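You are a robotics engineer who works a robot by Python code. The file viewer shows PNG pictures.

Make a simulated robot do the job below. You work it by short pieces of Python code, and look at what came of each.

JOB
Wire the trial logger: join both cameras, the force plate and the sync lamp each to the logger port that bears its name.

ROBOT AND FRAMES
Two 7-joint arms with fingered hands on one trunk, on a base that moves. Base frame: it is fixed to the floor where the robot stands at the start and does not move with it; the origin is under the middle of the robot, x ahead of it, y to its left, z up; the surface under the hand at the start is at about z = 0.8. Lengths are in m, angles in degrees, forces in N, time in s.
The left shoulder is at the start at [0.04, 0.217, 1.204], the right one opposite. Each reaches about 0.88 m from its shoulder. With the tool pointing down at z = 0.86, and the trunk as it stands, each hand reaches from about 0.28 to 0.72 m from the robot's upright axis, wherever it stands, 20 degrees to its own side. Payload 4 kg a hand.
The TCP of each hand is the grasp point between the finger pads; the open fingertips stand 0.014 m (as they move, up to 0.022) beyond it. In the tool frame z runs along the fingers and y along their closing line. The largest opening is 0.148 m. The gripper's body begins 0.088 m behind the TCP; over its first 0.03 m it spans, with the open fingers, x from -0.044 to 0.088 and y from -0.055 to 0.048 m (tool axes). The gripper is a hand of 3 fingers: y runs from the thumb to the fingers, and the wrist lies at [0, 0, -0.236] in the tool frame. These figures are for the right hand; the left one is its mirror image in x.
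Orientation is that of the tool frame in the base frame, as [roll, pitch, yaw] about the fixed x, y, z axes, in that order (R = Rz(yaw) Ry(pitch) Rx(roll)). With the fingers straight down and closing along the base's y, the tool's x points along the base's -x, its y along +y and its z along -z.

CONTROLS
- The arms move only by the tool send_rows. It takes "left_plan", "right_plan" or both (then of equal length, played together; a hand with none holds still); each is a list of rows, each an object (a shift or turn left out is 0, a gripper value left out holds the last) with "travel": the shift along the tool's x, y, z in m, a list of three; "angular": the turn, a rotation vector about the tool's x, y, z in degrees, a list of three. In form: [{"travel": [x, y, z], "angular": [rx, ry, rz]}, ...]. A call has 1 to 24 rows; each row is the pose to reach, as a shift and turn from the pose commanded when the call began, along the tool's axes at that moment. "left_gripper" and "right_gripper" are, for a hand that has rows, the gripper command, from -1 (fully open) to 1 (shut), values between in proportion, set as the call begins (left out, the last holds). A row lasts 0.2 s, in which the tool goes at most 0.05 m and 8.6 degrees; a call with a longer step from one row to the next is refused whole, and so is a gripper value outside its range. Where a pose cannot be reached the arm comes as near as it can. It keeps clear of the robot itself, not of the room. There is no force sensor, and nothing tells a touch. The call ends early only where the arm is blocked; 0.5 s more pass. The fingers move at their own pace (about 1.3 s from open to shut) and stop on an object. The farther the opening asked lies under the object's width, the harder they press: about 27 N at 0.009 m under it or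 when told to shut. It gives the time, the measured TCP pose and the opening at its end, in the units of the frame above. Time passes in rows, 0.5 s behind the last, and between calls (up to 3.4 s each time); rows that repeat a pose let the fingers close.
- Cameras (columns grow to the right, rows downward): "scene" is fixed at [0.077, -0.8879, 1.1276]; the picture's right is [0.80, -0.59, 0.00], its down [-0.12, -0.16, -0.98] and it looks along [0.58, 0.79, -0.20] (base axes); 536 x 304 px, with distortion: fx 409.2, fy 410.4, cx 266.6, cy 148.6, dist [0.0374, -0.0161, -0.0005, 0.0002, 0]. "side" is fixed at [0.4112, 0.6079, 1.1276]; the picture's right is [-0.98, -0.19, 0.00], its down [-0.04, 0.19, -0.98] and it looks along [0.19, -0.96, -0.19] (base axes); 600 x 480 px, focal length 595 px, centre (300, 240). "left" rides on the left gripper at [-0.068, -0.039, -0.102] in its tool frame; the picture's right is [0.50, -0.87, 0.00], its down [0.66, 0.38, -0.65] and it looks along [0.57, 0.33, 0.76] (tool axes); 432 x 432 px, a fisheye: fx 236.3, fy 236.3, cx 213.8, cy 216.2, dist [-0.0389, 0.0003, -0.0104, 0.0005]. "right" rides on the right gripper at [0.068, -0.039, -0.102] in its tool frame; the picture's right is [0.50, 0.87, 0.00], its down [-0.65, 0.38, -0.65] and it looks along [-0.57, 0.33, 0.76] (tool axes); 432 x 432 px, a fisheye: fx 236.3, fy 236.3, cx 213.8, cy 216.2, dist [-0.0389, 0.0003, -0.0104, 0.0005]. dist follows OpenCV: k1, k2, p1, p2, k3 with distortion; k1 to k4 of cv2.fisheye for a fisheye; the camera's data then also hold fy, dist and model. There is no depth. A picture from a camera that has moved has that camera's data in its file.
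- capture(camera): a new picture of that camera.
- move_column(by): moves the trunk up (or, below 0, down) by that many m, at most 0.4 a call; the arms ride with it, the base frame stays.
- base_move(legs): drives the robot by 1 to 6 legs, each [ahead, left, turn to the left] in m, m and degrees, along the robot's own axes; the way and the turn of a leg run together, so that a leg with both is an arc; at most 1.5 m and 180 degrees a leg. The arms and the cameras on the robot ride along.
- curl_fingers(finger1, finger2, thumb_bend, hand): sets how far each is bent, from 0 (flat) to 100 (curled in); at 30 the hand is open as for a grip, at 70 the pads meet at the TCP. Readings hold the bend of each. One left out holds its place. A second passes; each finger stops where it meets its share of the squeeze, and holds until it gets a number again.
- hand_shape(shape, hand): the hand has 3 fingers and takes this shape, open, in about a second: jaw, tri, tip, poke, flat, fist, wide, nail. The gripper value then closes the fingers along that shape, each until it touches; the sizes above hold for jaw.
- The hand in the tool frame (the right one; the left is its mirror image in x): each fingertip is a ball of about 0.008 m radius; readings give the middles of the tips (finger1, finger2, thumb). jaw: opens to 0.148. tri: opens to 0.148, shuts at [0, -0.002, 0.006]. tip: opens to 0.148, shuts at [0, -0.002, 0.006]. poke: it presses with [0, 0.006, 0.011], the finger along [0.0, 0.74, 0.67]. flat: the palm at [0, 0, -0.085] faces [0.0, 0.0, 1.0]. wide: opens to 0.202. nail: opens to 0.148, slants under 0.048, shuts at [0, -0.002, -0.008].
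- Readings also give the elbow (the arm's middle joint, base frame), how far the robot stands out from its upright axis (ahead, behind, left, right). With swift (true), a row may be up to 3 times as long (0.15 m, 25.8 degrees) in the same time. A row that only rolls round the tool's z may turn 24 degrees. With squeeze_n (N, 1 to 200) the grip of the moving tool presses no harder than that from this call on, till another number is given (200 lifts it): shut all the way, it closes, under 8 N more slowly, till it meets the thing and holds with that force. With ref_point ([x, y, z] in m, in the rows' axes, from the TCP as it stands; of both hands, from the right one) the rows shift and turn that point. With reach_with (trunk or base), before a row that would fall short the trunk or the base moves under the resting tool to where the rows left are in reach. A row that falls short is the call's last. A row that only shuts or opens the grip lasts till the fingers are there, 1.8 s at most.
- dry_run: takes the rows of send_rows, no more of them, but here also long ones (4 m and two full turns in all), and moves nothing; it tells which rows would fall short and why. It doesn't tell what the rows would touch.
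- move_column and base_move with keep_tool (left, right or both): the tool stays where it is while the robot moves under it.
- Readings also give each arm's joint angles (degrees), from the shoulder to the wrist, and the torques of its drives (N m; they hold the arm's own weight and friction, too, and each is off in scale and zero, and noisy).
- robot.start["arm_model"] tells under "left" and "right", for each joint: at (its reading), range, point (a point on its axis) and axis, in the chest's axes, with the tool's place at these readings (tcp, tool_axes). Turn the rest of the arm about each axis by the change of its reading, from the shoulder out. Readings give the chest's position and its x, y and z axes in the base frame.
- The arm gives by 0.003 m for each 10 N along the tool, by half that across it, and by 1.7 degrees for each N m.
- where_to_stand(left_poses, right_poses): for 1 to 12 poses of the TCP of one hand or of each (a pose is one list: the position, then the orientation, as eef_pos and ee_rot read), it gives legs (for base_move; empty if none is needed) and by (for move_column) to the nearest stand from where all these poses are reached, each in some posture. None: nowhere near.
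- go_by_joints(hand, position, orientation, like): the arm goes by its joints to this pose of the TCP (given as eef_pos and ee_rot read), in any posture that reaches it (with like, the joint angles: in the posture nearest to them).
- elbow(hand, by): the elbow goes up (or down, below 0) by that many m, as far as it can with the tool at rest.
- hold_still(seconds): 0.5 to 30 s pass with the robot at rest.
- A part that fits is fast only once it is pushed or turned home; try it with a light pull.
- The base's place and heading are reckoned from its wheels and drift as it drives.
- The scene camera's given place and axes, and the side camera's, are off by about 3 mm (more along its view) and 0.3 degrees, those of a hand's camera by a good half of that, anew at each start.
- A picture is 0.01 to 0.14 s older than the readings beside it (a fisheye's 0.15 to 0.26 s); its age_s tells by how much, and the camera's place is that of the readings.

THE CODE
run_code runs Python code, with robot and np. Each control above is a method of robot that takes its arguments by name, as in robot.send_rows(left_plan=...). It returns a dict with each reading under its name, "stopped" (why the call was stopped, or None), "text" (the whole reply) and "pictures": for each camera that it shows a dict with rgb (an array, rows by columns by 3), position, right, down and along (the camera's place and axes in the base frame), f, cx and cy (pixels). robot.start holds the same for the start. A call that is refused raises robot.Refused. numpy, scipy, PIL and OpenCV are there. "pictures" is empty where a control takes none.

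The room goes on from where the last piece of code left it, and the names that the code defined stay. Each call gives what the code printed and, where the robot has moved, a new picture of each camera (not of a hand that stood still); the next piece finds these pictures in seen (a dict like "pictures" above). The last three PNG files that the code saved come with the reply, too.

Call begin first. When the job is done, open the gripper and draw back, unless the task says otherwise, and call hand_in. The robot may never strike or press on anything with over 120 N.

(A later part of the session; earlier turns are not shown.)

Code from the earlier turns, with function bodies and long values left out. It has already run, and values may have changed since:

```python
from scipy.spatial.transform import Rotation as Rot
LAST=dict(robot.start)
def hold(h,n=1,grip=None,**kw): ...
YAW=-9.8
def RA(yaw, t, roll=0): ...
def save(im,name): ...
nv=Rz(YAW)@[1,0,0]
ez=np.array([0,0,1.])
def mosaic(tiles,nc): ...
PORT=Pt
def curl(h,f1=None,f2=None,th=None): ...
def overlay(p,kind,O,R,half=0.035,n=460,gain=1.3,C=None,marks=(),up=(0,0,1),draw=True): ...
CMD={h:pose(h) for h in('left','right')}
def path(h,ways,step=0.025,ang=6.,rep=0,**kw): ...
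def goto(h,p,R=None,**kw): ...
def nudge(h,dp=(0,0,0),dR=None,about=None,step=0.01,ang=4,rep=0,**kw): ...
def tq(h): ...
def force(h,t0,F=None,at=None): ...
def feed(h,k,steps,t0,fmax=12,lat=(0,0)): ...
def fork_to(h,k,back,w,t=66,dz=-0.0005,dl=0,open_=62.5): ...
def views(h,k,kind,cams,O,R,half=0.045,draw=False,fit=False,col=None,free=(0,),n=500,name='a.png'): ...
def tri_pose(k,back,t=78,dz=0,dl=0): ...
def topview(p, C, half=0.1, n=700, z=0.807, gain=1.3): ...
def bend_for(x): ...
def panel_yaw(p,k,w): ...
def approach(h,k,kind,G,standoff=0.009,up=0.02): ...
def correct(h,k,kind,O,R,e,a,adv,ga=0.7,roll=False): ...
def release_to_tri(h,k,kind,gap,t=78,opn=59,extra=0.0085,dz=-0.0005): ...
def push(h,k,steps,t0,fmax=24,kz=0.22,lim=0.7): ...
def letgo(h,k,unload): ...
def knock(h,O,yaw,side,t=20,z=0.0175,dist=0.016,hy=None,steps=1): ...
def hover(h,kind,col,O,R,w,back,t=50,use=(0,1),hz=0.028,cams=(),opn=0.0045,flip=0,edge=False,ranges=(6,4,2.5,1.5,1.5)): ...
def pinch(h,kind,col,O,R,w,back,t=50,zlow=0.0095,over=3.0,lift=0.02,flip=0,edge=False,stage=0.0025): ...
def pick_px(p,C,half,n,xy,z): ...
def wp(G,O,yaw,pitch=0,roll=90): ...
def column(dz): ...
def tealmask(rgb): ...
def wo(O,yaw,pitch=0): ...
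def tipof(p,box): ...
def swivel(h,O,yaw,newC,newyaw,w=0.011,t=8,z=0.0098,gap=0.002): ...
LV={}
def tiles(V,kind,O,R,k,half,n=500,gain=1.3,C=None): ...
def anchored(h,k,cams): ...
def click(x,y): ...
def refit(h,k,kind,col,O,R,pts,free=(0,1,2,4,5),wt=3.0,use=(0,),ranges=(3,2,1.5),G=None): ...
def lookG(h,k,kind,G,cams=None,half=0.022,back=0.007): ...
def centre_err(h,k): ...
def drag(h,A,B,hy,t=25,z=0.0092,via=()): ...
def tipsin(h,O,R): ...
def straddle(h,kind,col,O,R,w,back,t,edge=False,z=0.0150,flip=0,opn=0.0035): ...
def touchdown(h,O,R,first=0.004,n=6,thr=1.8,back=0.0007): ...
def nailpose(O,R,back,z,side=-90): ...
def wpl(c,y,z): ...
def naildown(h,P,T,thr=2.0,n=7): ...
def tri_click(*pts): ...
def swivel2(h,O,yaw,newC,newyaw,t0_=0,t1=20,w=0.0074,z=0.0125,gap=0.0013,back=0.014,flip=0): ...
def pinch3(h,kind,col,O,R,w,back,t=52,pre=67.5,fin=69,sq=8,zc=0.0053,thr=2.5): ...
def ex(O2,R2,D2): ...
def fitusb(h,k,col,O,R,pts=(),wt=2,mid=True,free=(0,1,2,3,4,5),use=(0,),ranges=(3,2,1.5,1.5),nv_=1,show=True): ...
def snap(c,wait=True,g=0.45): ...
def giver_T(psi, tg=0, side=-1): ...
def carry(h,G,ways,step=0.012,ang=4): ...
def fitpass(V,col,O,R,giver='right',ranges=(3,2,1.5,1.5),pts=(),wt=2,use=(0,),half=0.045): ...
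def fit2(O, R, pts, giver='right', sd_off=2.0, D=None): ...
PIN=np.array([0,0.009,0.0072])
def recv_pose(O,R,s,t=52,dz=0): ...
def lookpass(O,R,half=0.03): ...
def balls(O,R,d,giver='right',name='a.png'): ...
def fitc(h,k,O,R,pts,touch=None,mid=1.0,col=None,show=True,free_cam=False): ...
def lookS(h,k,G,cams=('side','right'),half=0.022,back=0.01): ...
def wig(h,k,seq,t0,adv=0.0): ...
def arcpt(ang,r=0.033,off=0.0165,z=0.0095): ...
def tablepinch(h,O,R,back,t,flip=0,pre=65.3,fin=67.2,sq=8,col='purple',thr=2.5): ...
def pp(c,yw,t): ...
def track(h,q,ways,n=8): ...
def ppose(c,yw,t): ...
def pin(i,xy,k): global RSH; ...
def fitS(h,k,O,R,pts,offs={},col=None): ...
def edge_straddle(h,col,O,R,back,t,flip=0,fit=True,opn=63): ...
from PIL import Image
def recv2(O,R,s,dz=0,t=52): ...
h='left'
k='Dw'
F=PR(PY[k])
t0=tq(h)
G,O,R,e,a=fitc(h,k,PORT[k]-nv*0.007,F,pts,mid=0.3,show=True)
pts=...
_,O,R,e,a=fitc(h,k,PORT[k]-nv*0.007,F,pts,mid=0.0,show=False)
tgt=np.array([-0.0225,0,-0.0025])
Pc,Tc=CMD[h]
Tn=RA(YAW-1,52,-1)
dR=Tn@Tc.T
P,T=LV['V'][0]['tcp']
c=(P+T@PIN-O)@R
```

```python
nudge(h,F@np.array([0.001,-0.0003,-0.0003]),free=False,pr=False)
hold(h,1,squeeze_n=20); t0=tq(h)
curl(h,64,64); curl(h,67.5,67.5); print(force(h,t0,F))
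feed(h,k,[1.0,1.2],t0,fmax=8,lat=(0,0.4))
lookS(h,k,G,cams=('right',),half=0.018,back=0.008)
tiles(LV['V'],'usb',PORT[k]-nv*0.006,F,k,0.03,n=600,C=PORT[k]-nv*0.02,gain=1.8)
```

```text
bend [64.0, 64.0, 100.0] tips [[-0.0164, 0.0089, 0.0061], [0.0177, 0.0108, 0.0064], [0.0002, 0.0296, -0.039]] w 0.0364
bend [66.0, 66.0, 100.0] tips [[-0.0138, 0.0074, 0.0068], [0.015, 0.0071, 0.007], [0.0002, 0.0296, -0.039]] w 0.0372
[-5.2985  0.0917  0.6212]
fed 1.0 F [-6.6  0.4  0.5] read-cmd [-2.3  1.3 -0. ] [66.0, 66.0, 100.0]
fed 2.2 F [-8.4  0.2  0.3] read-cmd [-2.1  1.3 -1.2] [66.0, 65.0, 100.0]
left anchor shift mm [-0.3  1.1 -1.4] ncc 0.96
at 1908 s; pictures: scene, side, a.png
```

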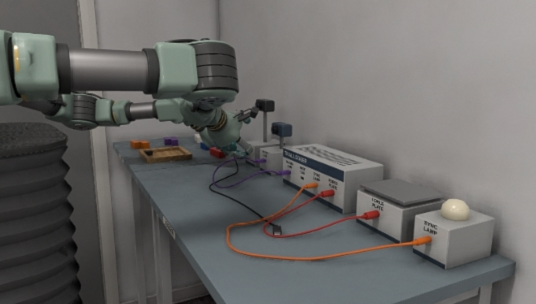

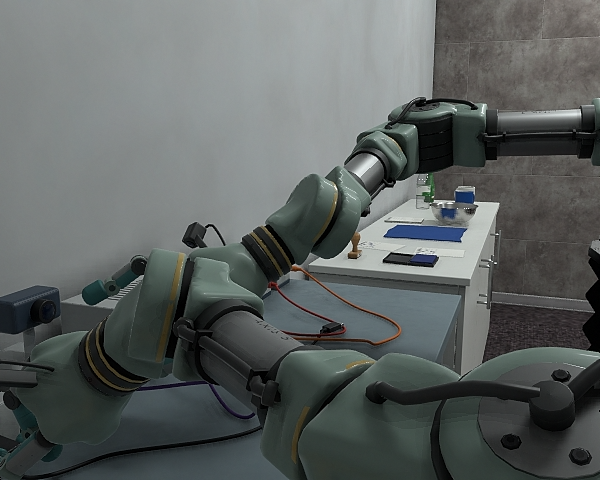

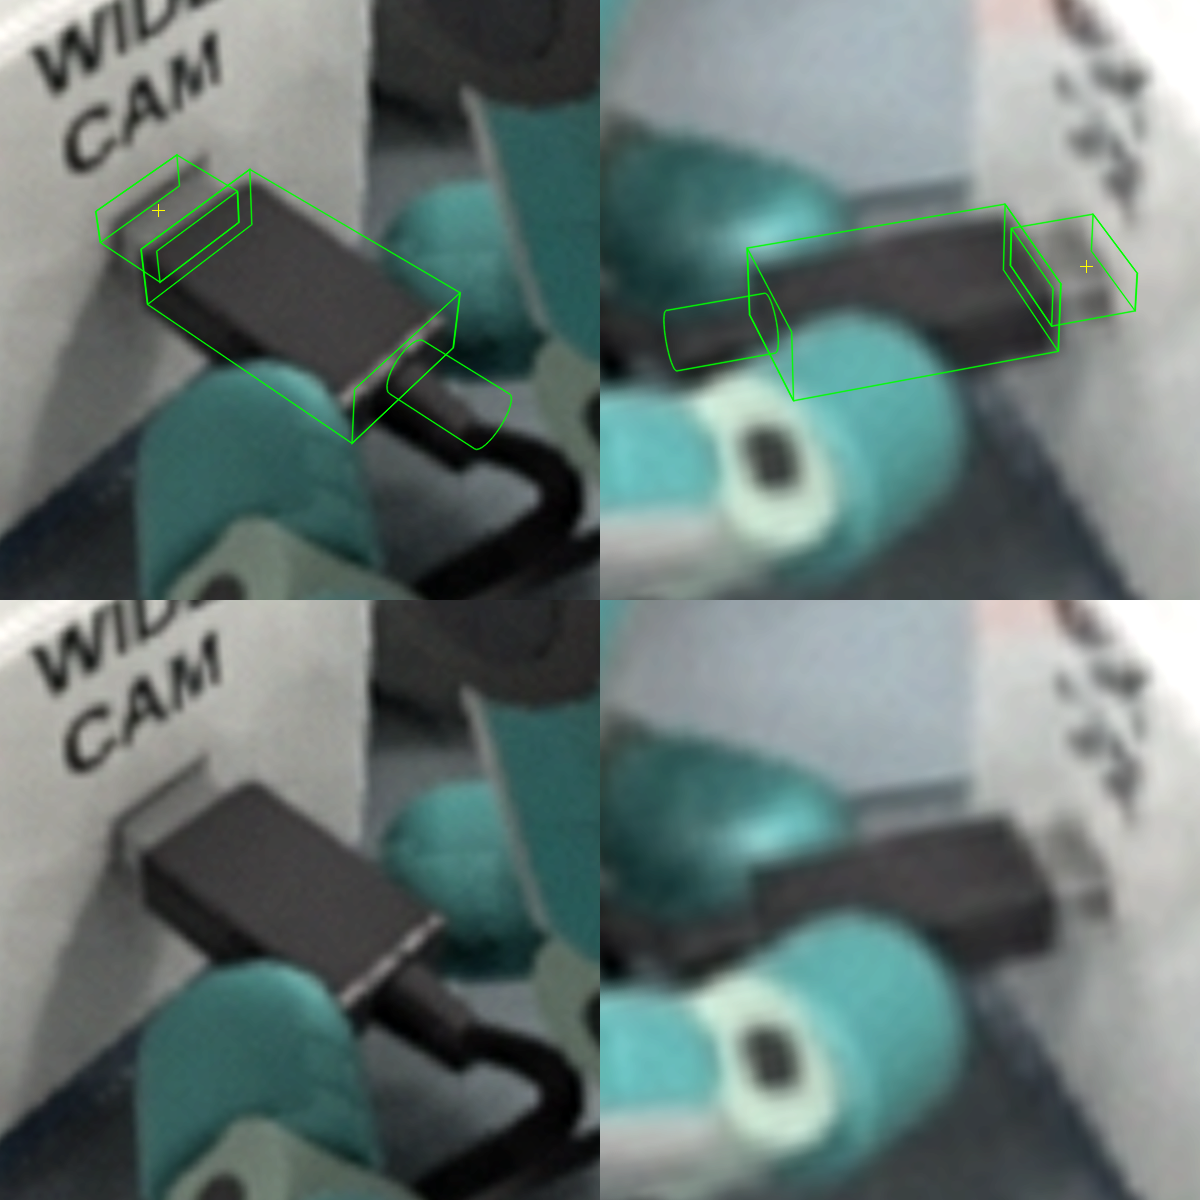

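```python
feed(h,k,[0,0,0.5],t0,fmax=11,lat=(-0.4,0.9))
lookS(h,k,G,cams=('right',),half=0.018,back=0.008)
tiles(LV['V'],'usb',PORT[k]-nv*0.005,F,k,0.03,n=600,C=PORT[k]-nv*0.02,gain=1.8)
```

```text
fed 0 F [-7.8 -0.4 -0.3] read-cmd [-1.   1.1 -0.5] [66.0, 65.0, 100.0]
fed 0 F [-7.   0.4 -0.7] read-cmd [-0.9  1.2 -0.9] [66.0, 65.0, 100.0]
fed 0.5 F [-9.1  0.5  0. ] read-cmd [-1.   2.1  0.6] [66.0, 65.0, 100.0]
left anchor shift mm [-0.1  1.4 -1.5] ncc 0.96
at 1910 s; pictures: scene, left, side, a.png
```

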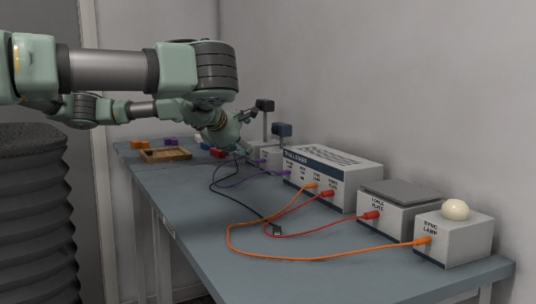

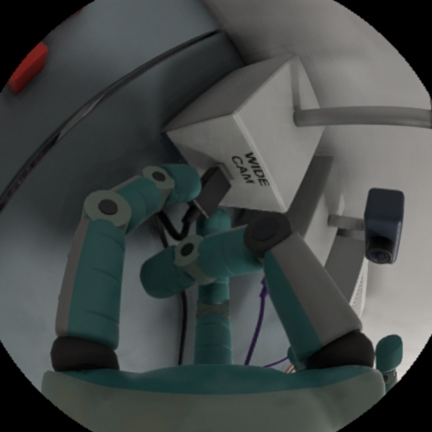

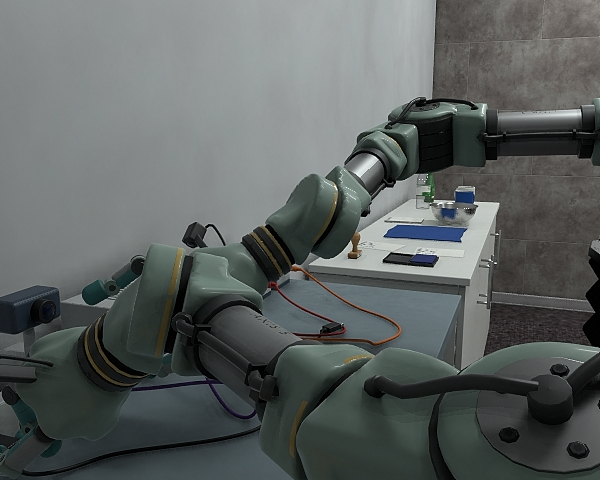

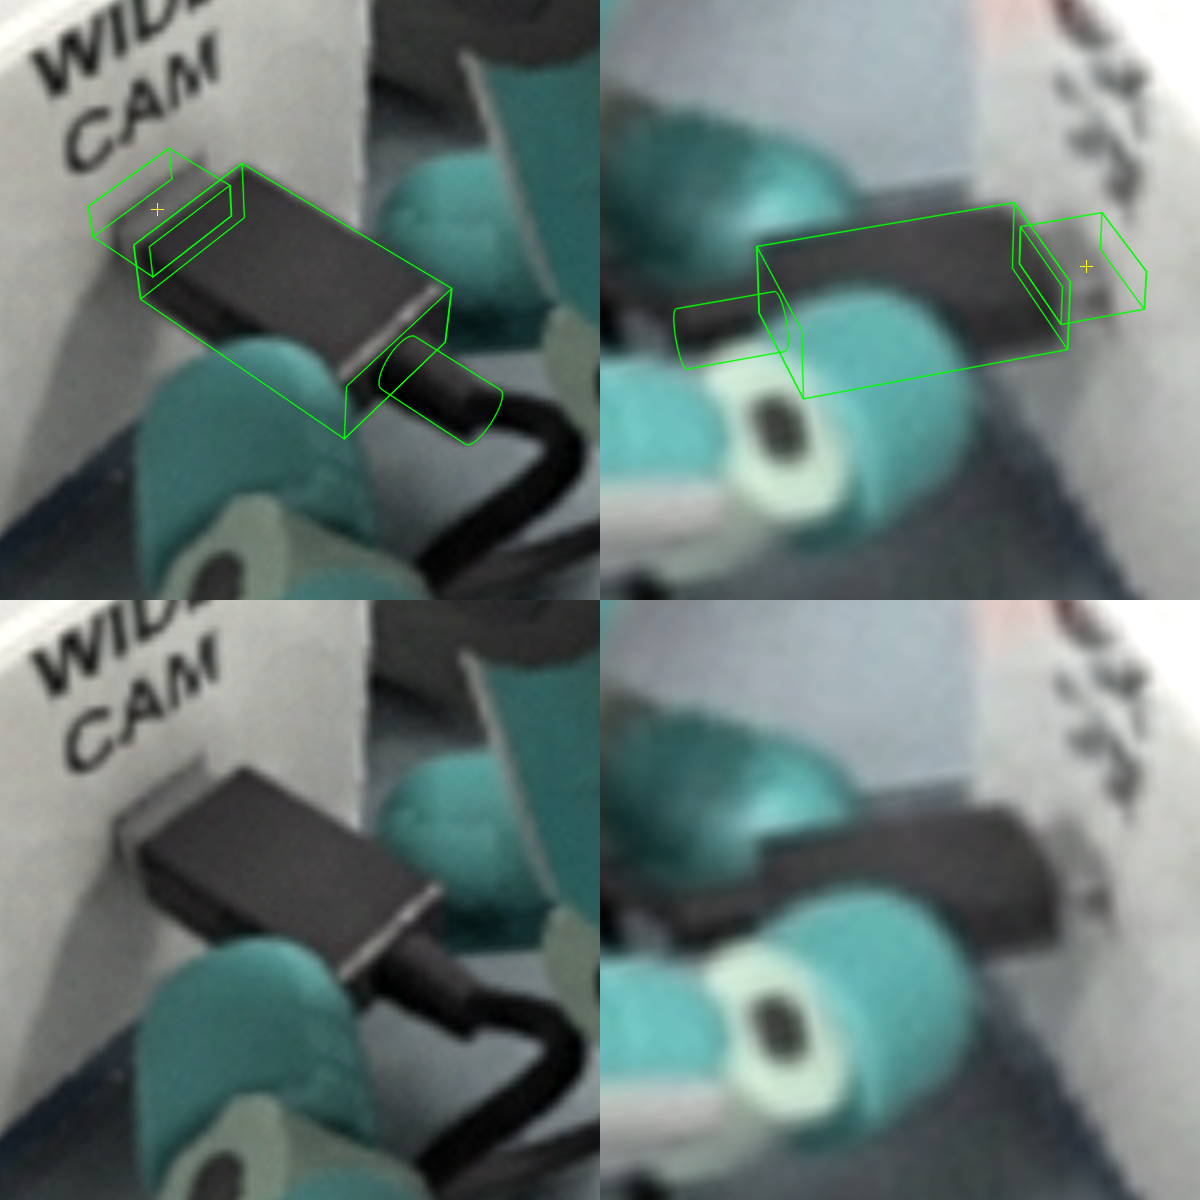

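```python
feed(h,k,[1.0,1.0],t0,fmax=12.5,lat=(-0.2,-0.1))
lookS(h,k,G,cams=('right',),half=0.018,back=0.008)
tiles(LV['V'],'usb',PORT[k]-nv*0.004,F,k,0.03,n=600,C=PORT[k]-nv*0.02,gain=1.8)
```

```text
fed 1.0 F [-10.5   0.2   0.7] read-cmd [-1.9  2.5  1.1] [66.0, 65.0, 100.0]
fed 2.0 F [-12.2   0.7   0.8] read-cmd [-2.5  0.9  0.6] [65.0, 65.0, 100.0]
left anchor shift mm [-0.6  1.6 -2. ] ncc 0.96
at 1912 s; pictures: scene, side, a.png
```

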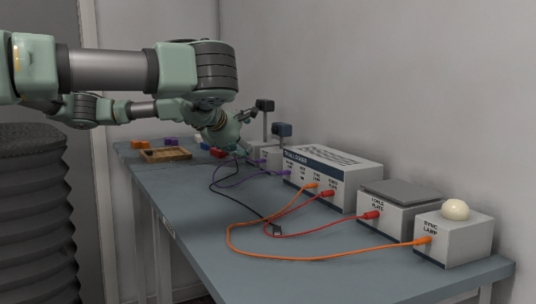

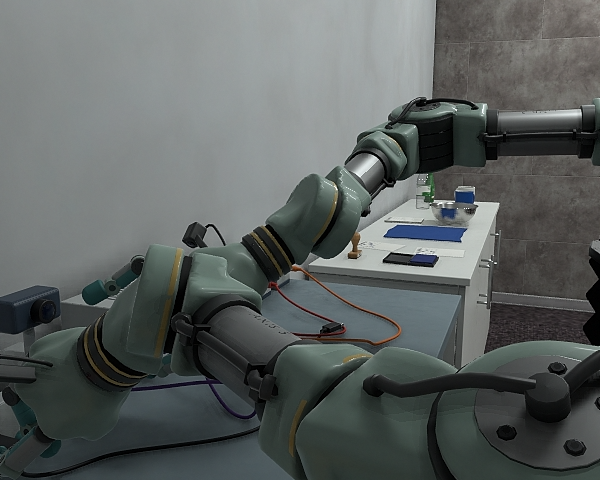

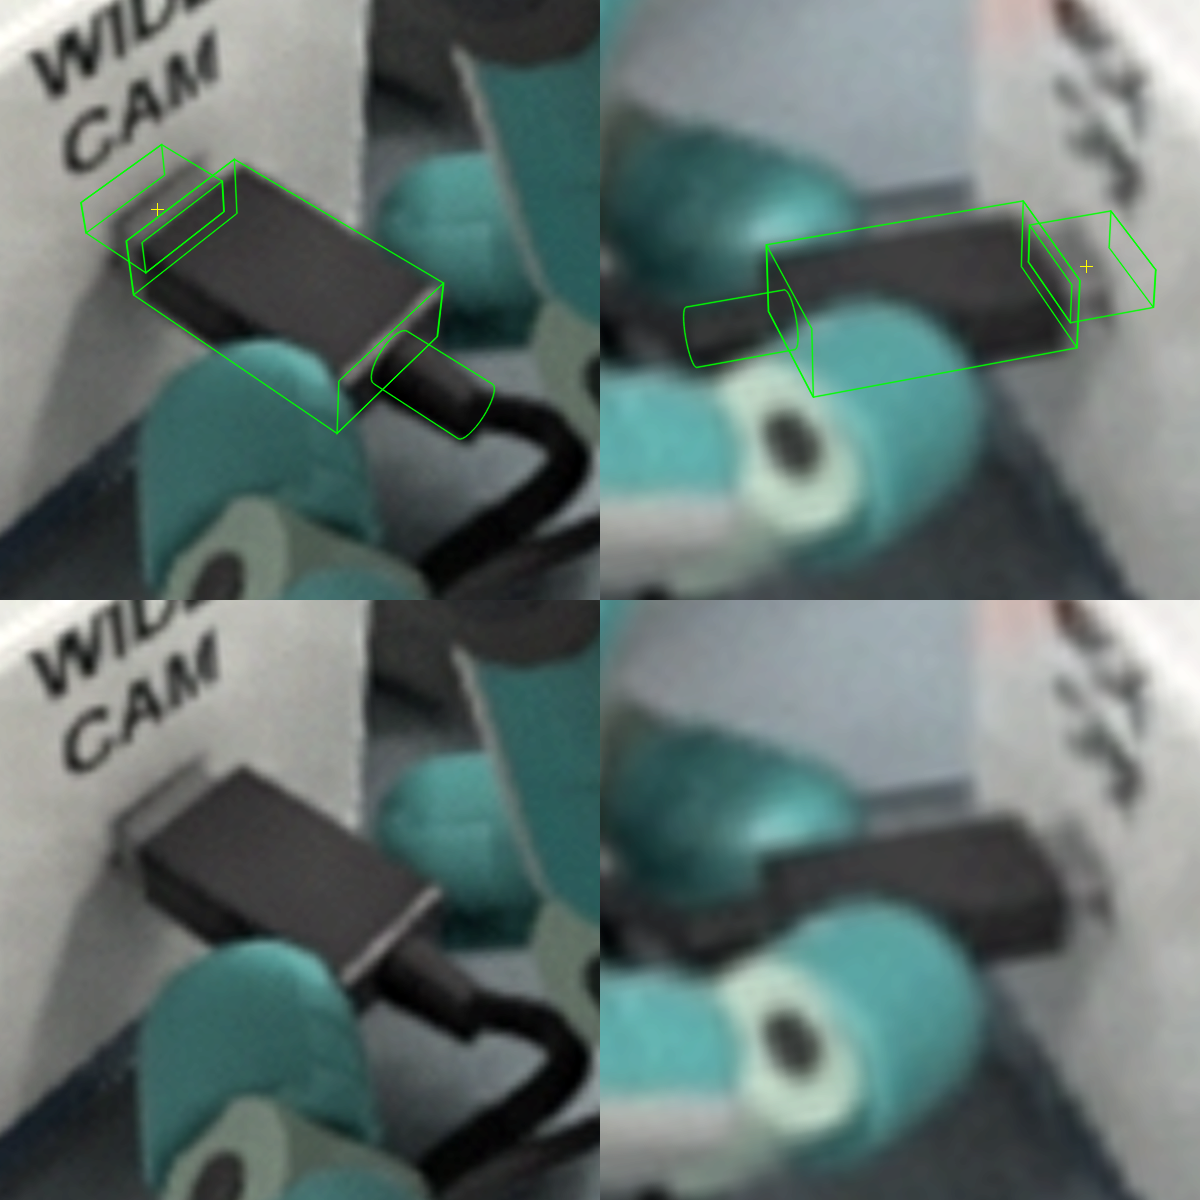

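```python
for i in range(4):
    f0=force(h,t0,F)[0]; feed(h,k,[1.0],t0,fmax=16,lat=(0.0,0.1)); f1=force(h,t0,F)[0]
    if f1>f0+2 or f1<-16: break
lookS(h,k,G,cams=('right',),half=0.018,back=0.008)
tiles(LV['V'],'usb',PORT[k]-nv*0.002,F,k,0.03,n=600,C=PORT[k]-nv*0.02,gain=1.8)
```

```text
fed 1.0 F [-12.7   0.7   0.9] read-cmd [-3.1  0.8  0.3] [65.0, 65.0, 100.0]
fed 1.0 F [-13.2   0.8   0.5] read-cmd [-4.1  1.3  0.2] [65.0, 65.0, 100.0]
fed 1.0 F [-14.1   0.4   0.5] read-cmd [-3.6  1.3  0.4] [65.0, 65.0, 100.0]
fed 1.0 F [-15.2   0.9   0.9] read-cmd [-4.1  0.9 -0.1] [65.0, 65.0, 100.0]
left anchor shift mm [-1.1  1.1 -1.9] ncc 0.96
at 1915 s; pictures: scene, side, a.png
```

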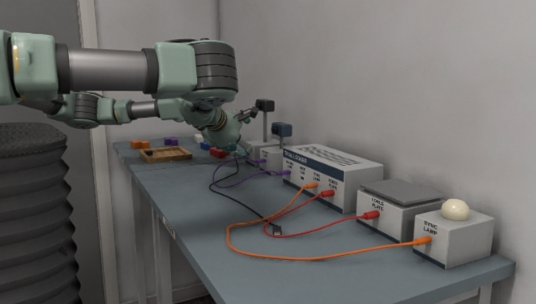

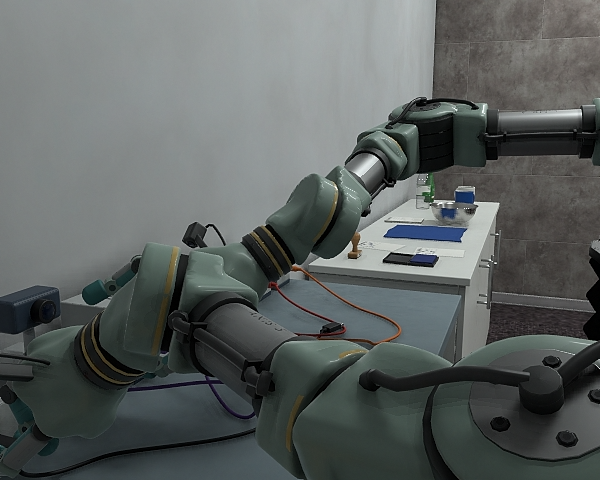

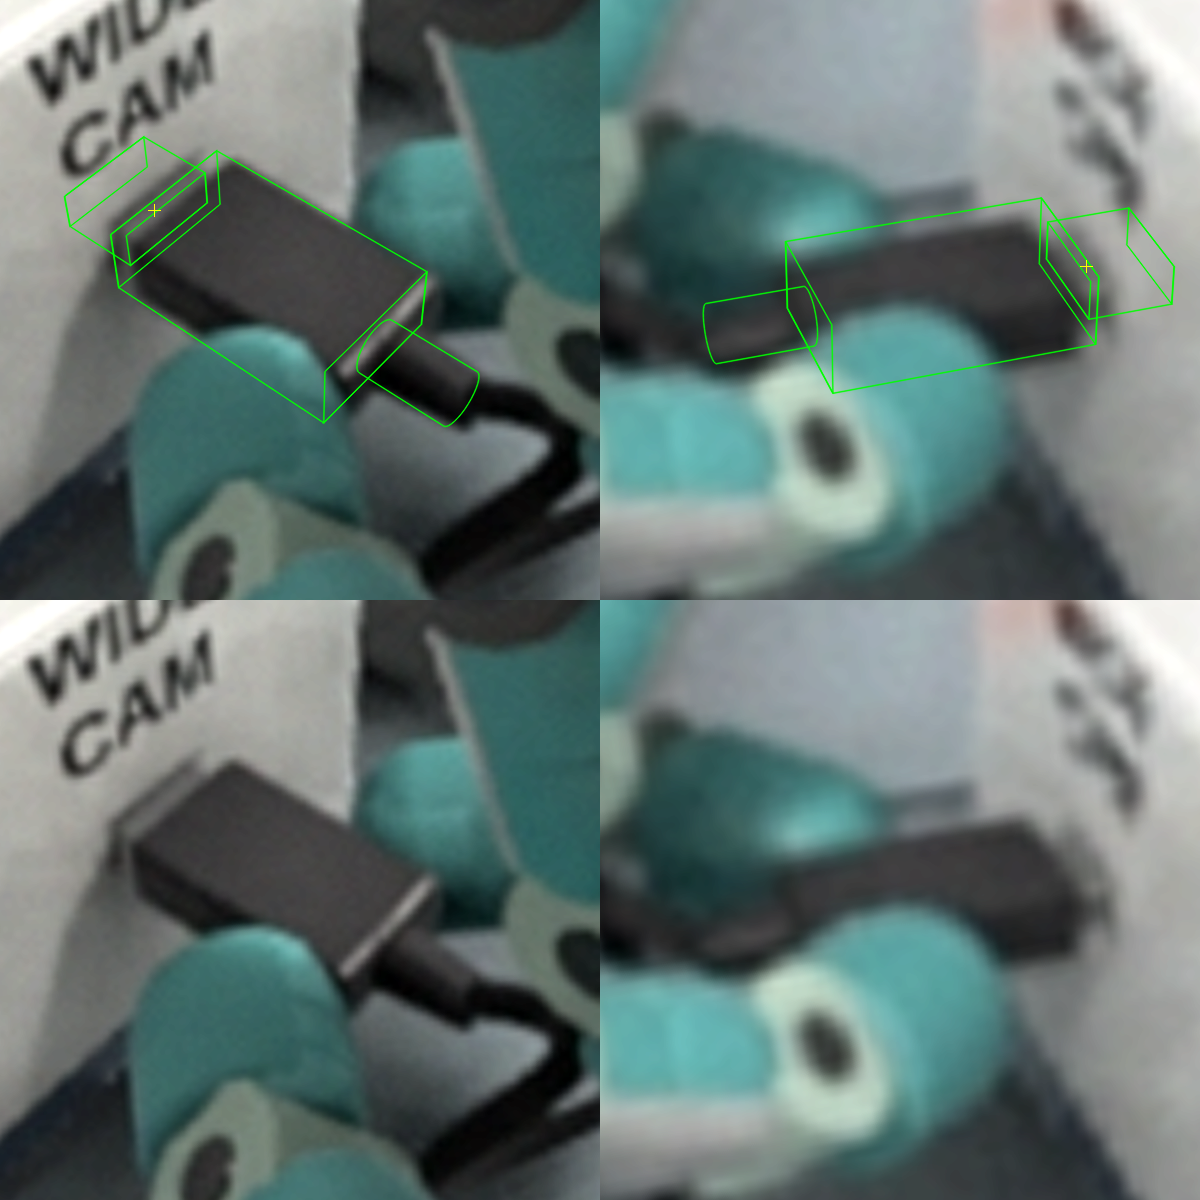

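```python
feed(h,k,[0,0],t0,fmax=18,lat=(0.6,0.4))
for i in range(4):
    f0=force(h,t0,F)[0]; feed(h,k,[1.0],t0,fmax=16,lat=(0.0,0.0)); f1=force(h,t0,F)[0]
    if f1>f0+2 or f1<-17.5: break
lookS(h,k,G,cams=('right',),half=0.018,back=0.008)
tiles(LV['V'],'usb',PORT[k]-nv*0.0,F,k,0.03,n=600,C=PORT[k]-nv*0.02,gain=1.8)
```

```text
fed 0 F [-12.5   0.4   0.6] read-cmd [-1.8 -0.4 -0.6] [65.0, 65.0, 100.0]
fed 0 F [-8.2 -0.1 -0.3] read-cmd [-1.8 -0.9 -1. ] [65.0, 65.0, 100.0]
fed 1.0 F [-10.5   0.3   0.3] read-cmd [-2.7 -0.8 -1.1] [65.0, 65.0, 100.0]
fed 1.0 F [-10.4   0.3  -0.2] read-cmd [-3.1 -0.1  0.4] [65.0, 65.0, 100.0]
fed 1.0 F [-12.6   0.5   0.3] read-cmd [-2.9 -0.4  1.3] [65.0, 65.0, 100.0]
fed 1.0 F [-12.9  -0.1  -0.2] read-cmd [-2.8  0.3  1.3] [65.0, 65.0, 100.0]
left anchor shift mm [-1.   0.6 -1.2] ncc 0.95
at 1919 s; pictures: scene, left, side, a.png
```

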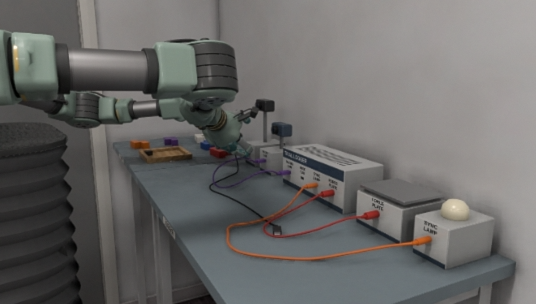

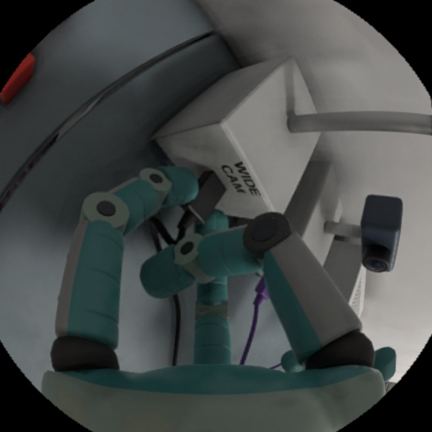

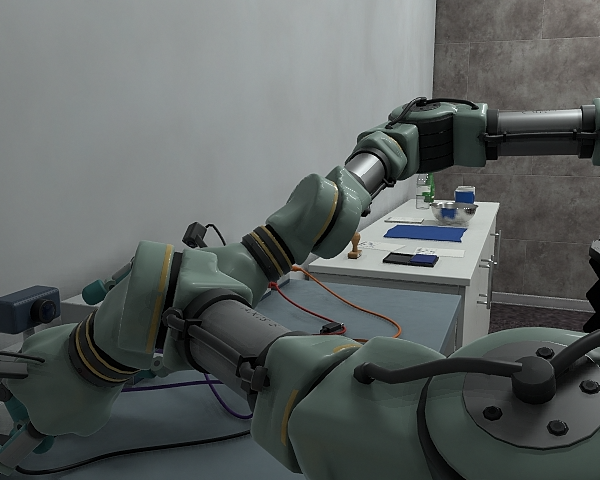

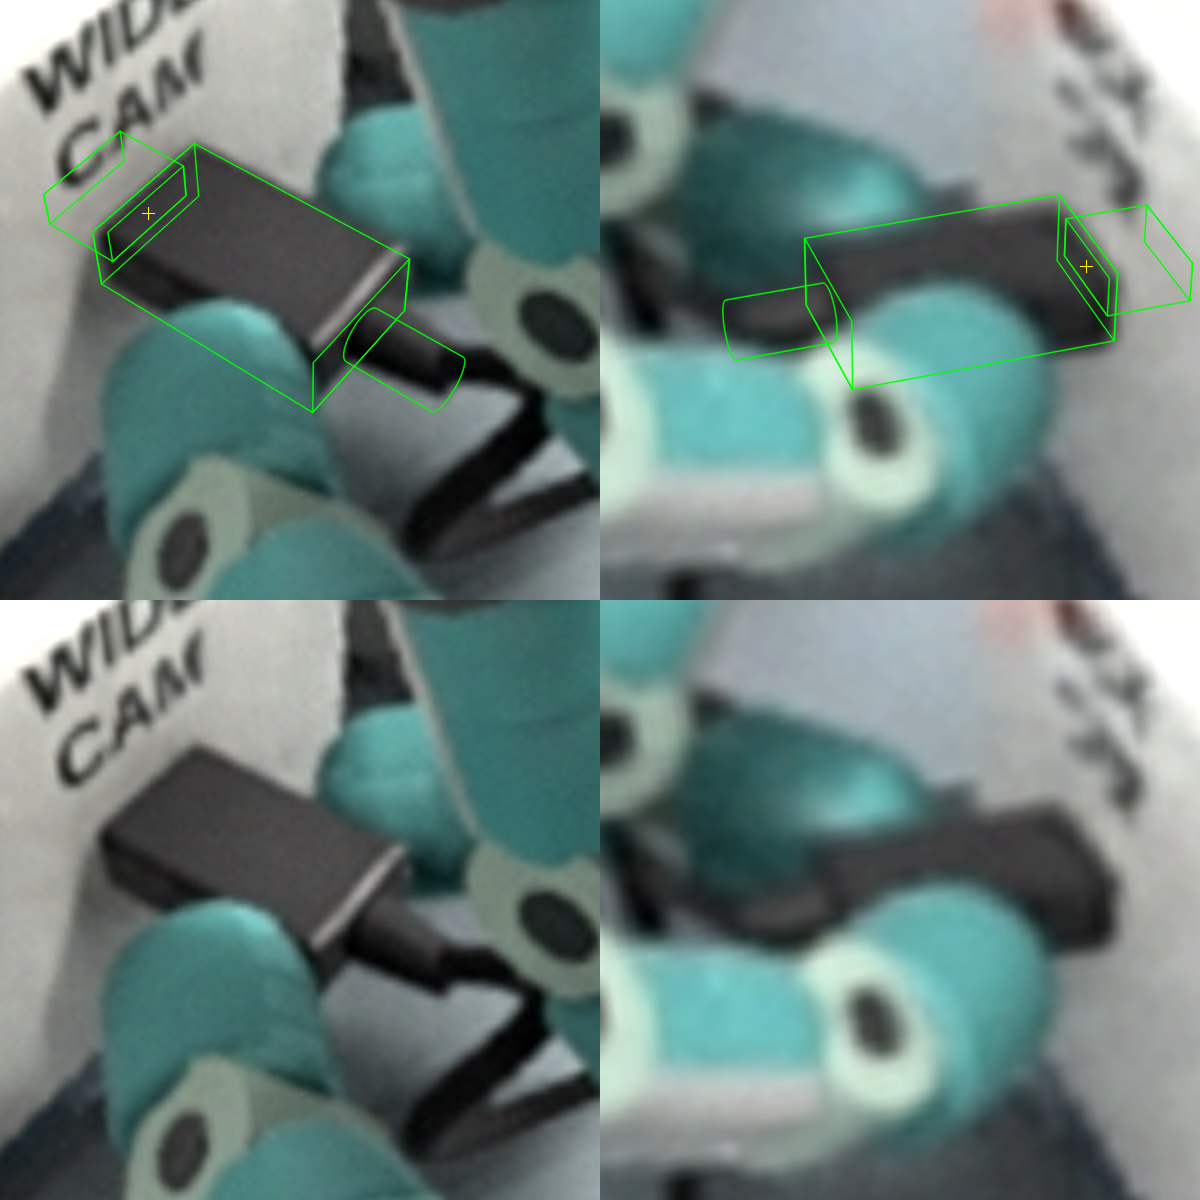

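```python
feed(h,k,[1.0,1.0],t0,fmax=16)
feed(h,k,[-2,-2,-1.5,-1,-1],t0,fmax=30)
lookS(h,k,G,cams=('right',),half=0.018,back=0.008)
tiles(LV['V'],'usb',PORT[k]-nv*0.0,F,k,0.03,n=600,C=PORT[k]-nv*0.02,gain=1.8)
```

```text
fed 1.0 F [-14.7   0.2   0.6] read-cmd [-3.8  0.3  1.1] [65.0, 65.0, 100.0]
fed 2.0 F [-14.8  -0.1   0.2] read-cmd [-3.8  0.  -0.3] [65.0, 65.0, 100.0]
fed -2 F [-8.1 -0.3 -0.9] read-cmd [-2.2 -0.  -0.5] [65.0, 65.0, 100.0]
fed -4 F [-4.9  0.5 -1.2] read-cmd [-1.9 -0.6 -1.5] [65.0, 65.0, 100.0]
fed -5.5 F [-1.7  0.4 -1.7] read-cmd [-0.6  0.7 -1.2] [65.0, 65.0, 100.0]
fed -6.5 F [-1.8 -0.2 -1.9] read-cmd [ 0.3  0.8 -0.8] [65.0, 65.0, 100.0]
fed -7.5 F [ 0.6 -1.1 -2. ] read-cmd [0.7 0.  0.3] [66.0, 65.0, 100.0]
left anchor shift mm [ 0.9  1.6 -0.9] ncc 0.95
at 1923 s; pictures: scene, side, a.png
```

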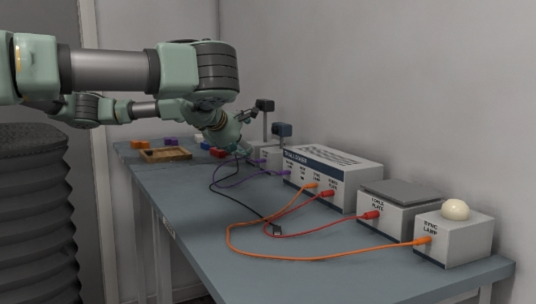

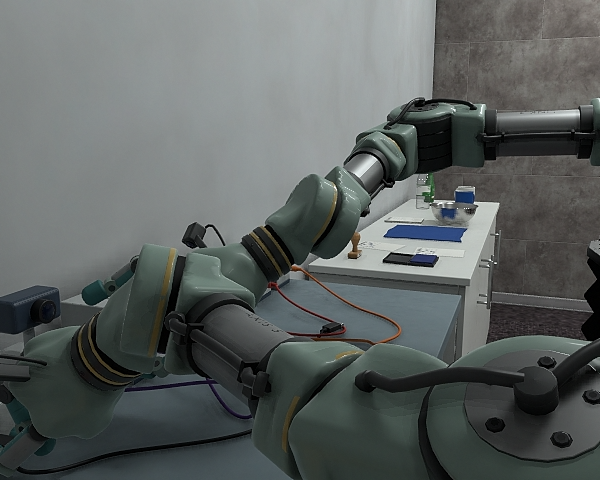

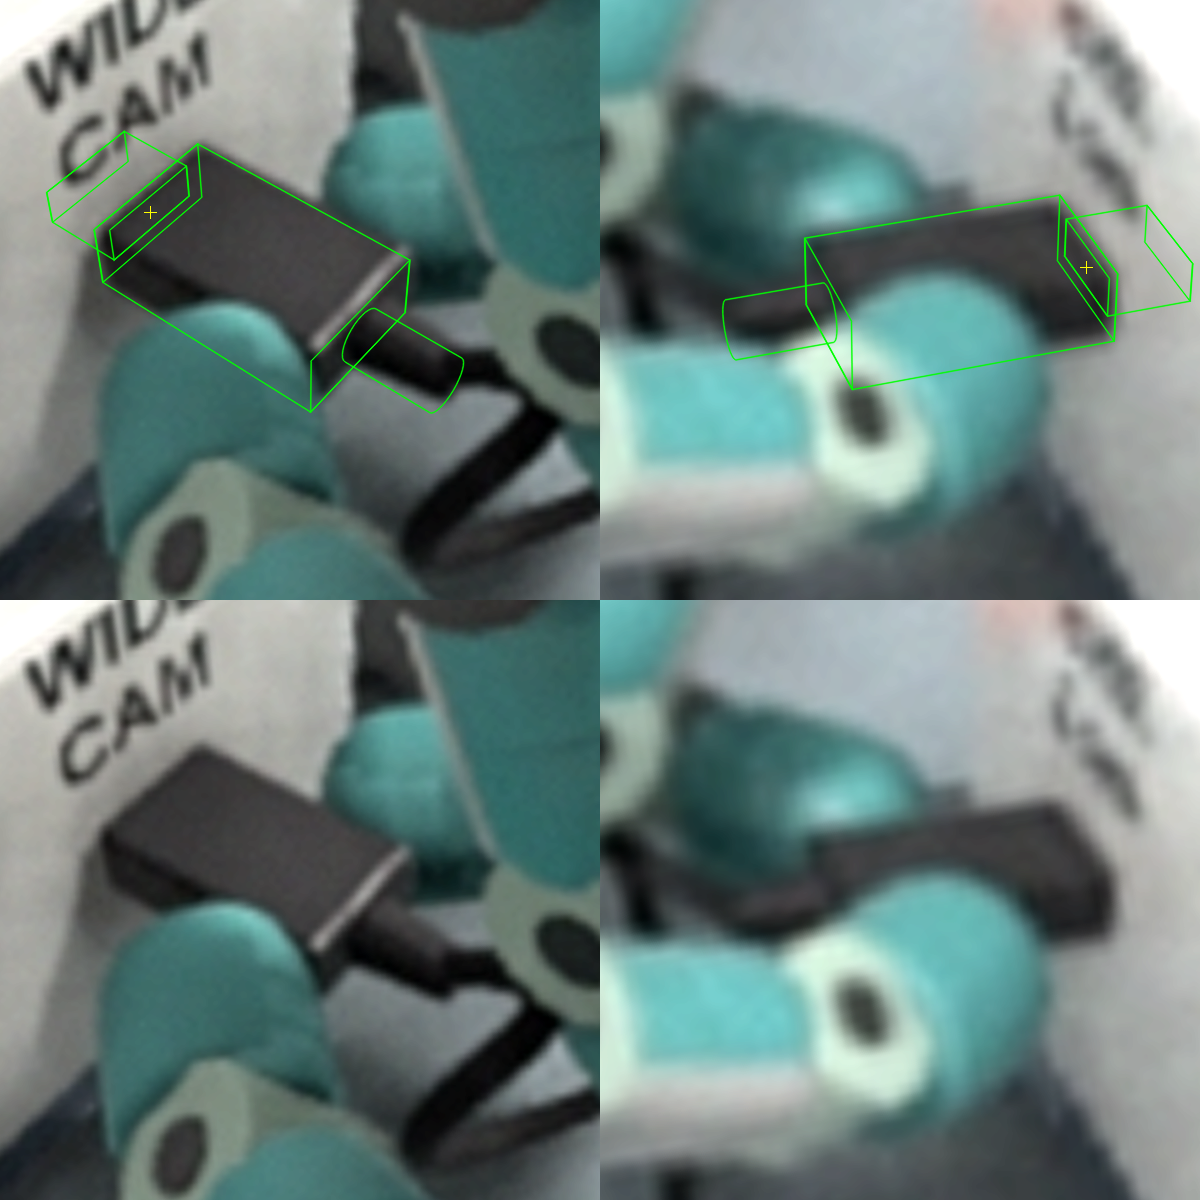

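```python
feed(h,k,[-1,-1],t0,fmax=4,lat=(0,-0.5))
lookS(h,k,G,cams=('right',),half=0.018,back=0.008); V1=LV['V']
feed(h,k,[2,2,1.5],t0,fmax=8)
curl(h,64,64); curl(h,60,60)
nudge(h,-nv*0.006+ez*0.014,step=0.005,pr=False); nudge(h,-nv*0.015+ez*0.025,step=0.008,pr=False)
lookS(h,k,G,cams=('right',),half=0.018,back=0.008)
save(mosaic([overlay(q,'usb',PORT[k],F,0.028,500,C=PORT[k]-nv*0.018,gain=1.8) for q in V1+LV['V']],2),'a.png')
```

```text
fed -1 F [ 3.5 -1.  -2.3] read-cmd [ 1.6  0.2 -2.2] [66.0, 65.0, 100.0]
left anchor shift mm [ 1.3  1.3 -0.3] ncc 0.95
fed 2 F [-3.3 -0.3 -1.5] read-cmd [ 0.1  0.3 -2.1] [66.0, 65.0, 100.0]
fed 4 F [-7.  -0.8 -0.8] read-cmd [-1.8 -0.2 -1. ] [66.0, 65.0, 100.0]
fed 5.5 F [-8.6 -0.6 -1.3] read-cmd [-2.   0.1  1. ] [66.0, 65.0, 100.0]
bend [64.0, 65.0, 100.0] tips [[-0.0139, 0.0109, 0.0073], [0.0149, 0.0087, 0.0085], [0.0006, 0.0292, -0.0385]] w 0.0364
bend [60.0, 60.0, 100.0] tips [[-0.0221, 0.0134, 0.0067], [0.0223, 0.0128, 0.0064], [-0.0003, 0.028, -0.0391]] w 0.0373
left anchor shift mm [ 1.   1.1 -0.1] ncc 0.91
at 1932 s; pictures: scene, left, side, a.png
```

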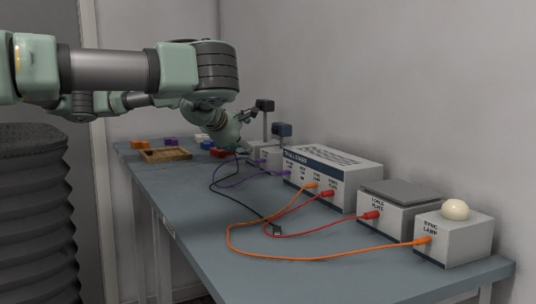

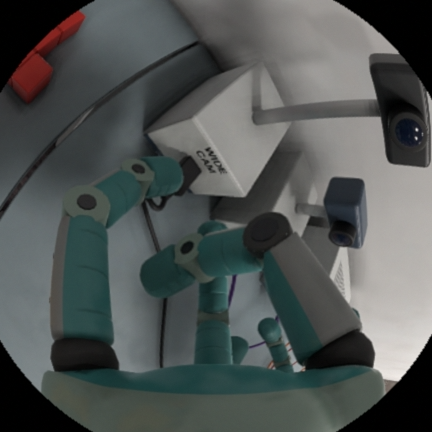

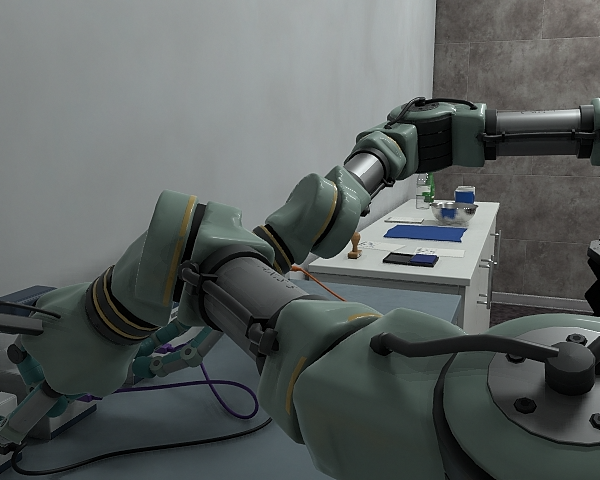

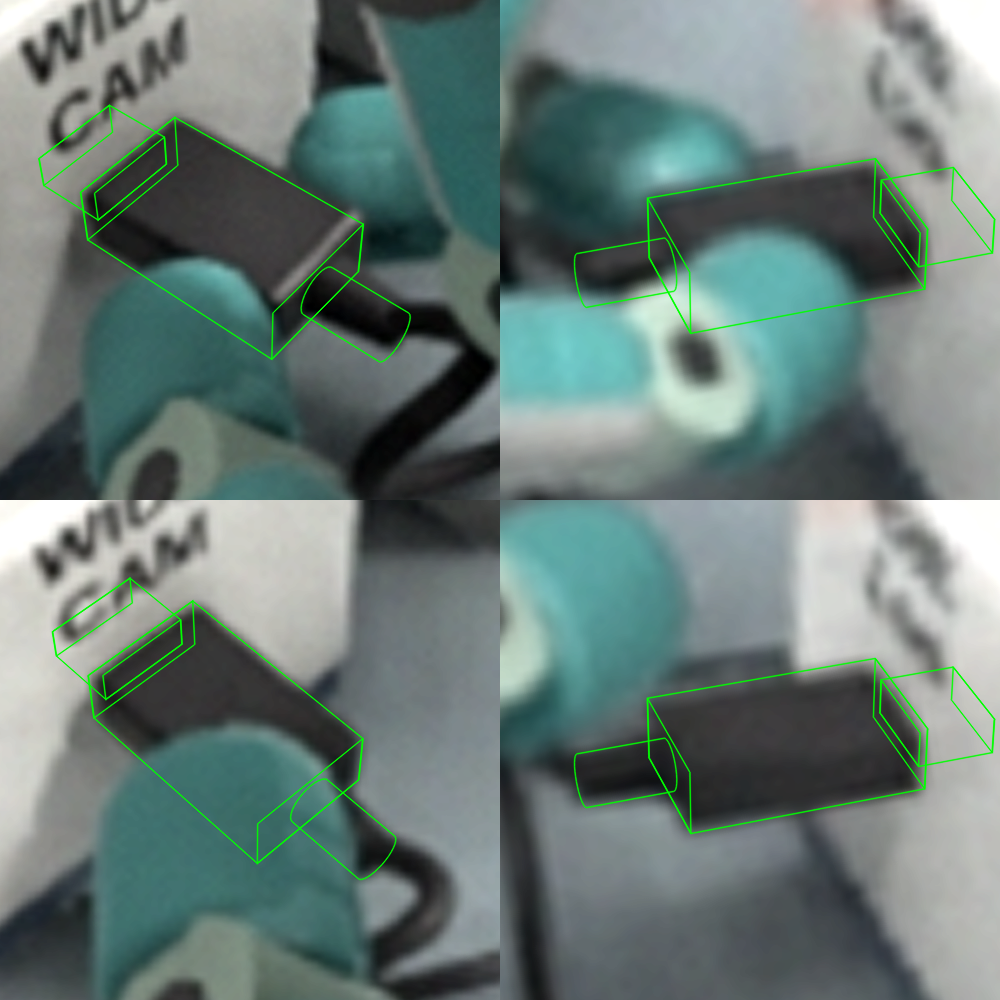

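```python
path('right',[(np.array([0.62,-0.05,0.97]),RA(30,55)),(np.array([0.54,-0.20,0.97]),RA(0,25))])
path('left',[(np.array([0.68,0.18,0.94]),RA(-15,52)),(np.array([0.56,0.20,0.98]),RA(-45,50))])
curl('right',40,40,38); curl('right',40,40,38)
goto('right',[0.52,-0.17,0.95],RA(-20,10))
pr_=snap('right'); pl=snap('left',wait=False)
save(np.hstack([topview(pr_,(0.58,-0.12),0.26,800,z=0.803,gain=1.7),topview(pr_,(0.56,-0.26),0.1,800,z=0.805,gain=1.7)]),'a.png')
ps=snap('side',wait=False); pc=snap('scene',wait=False)
b=np.array(Image.fromarray(pc['rgb'][150:254,190:340]).resize((900,624),Image.BICUBIC))
save(np.clip(b*1.7,0,255).astype(np.uint8),'b.png')
```

```text
right cmd [ 0.5401 -0.2002  0.97  ] read-cmd [ 0.4 -1.4  0. ] [ 0.   0.1 -0.1]
left cmd [0.5598 0.1999 0.9803] read-cmd [-1.1 -0.5  1.7] [-0.  -0.1 -0.1]
bend [46.0, 46.0, 39.0] tips [[0.0443, 0.0261, 0.0077], [-0.0446, 0.0258, 0.0082], [0.0009, -0.0695, 0.0056]] w 0.0899
bend [40.0, 40.0, 39.0] tips [[0.0548, 0.0314, 0.0061], [-0.0549, 0.0326, 0.0062], [0.0009, -0.0676, 0.0057]] w 0.0991
right cmd [ 0.5201 -0.1701  0.95  ] read-cmd [ 0.8 -0.6 -0.3] [-0.2 -0.2 -0.1]
at 1942 s; pictures: scene, right, left, side, a.png, b.png
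```

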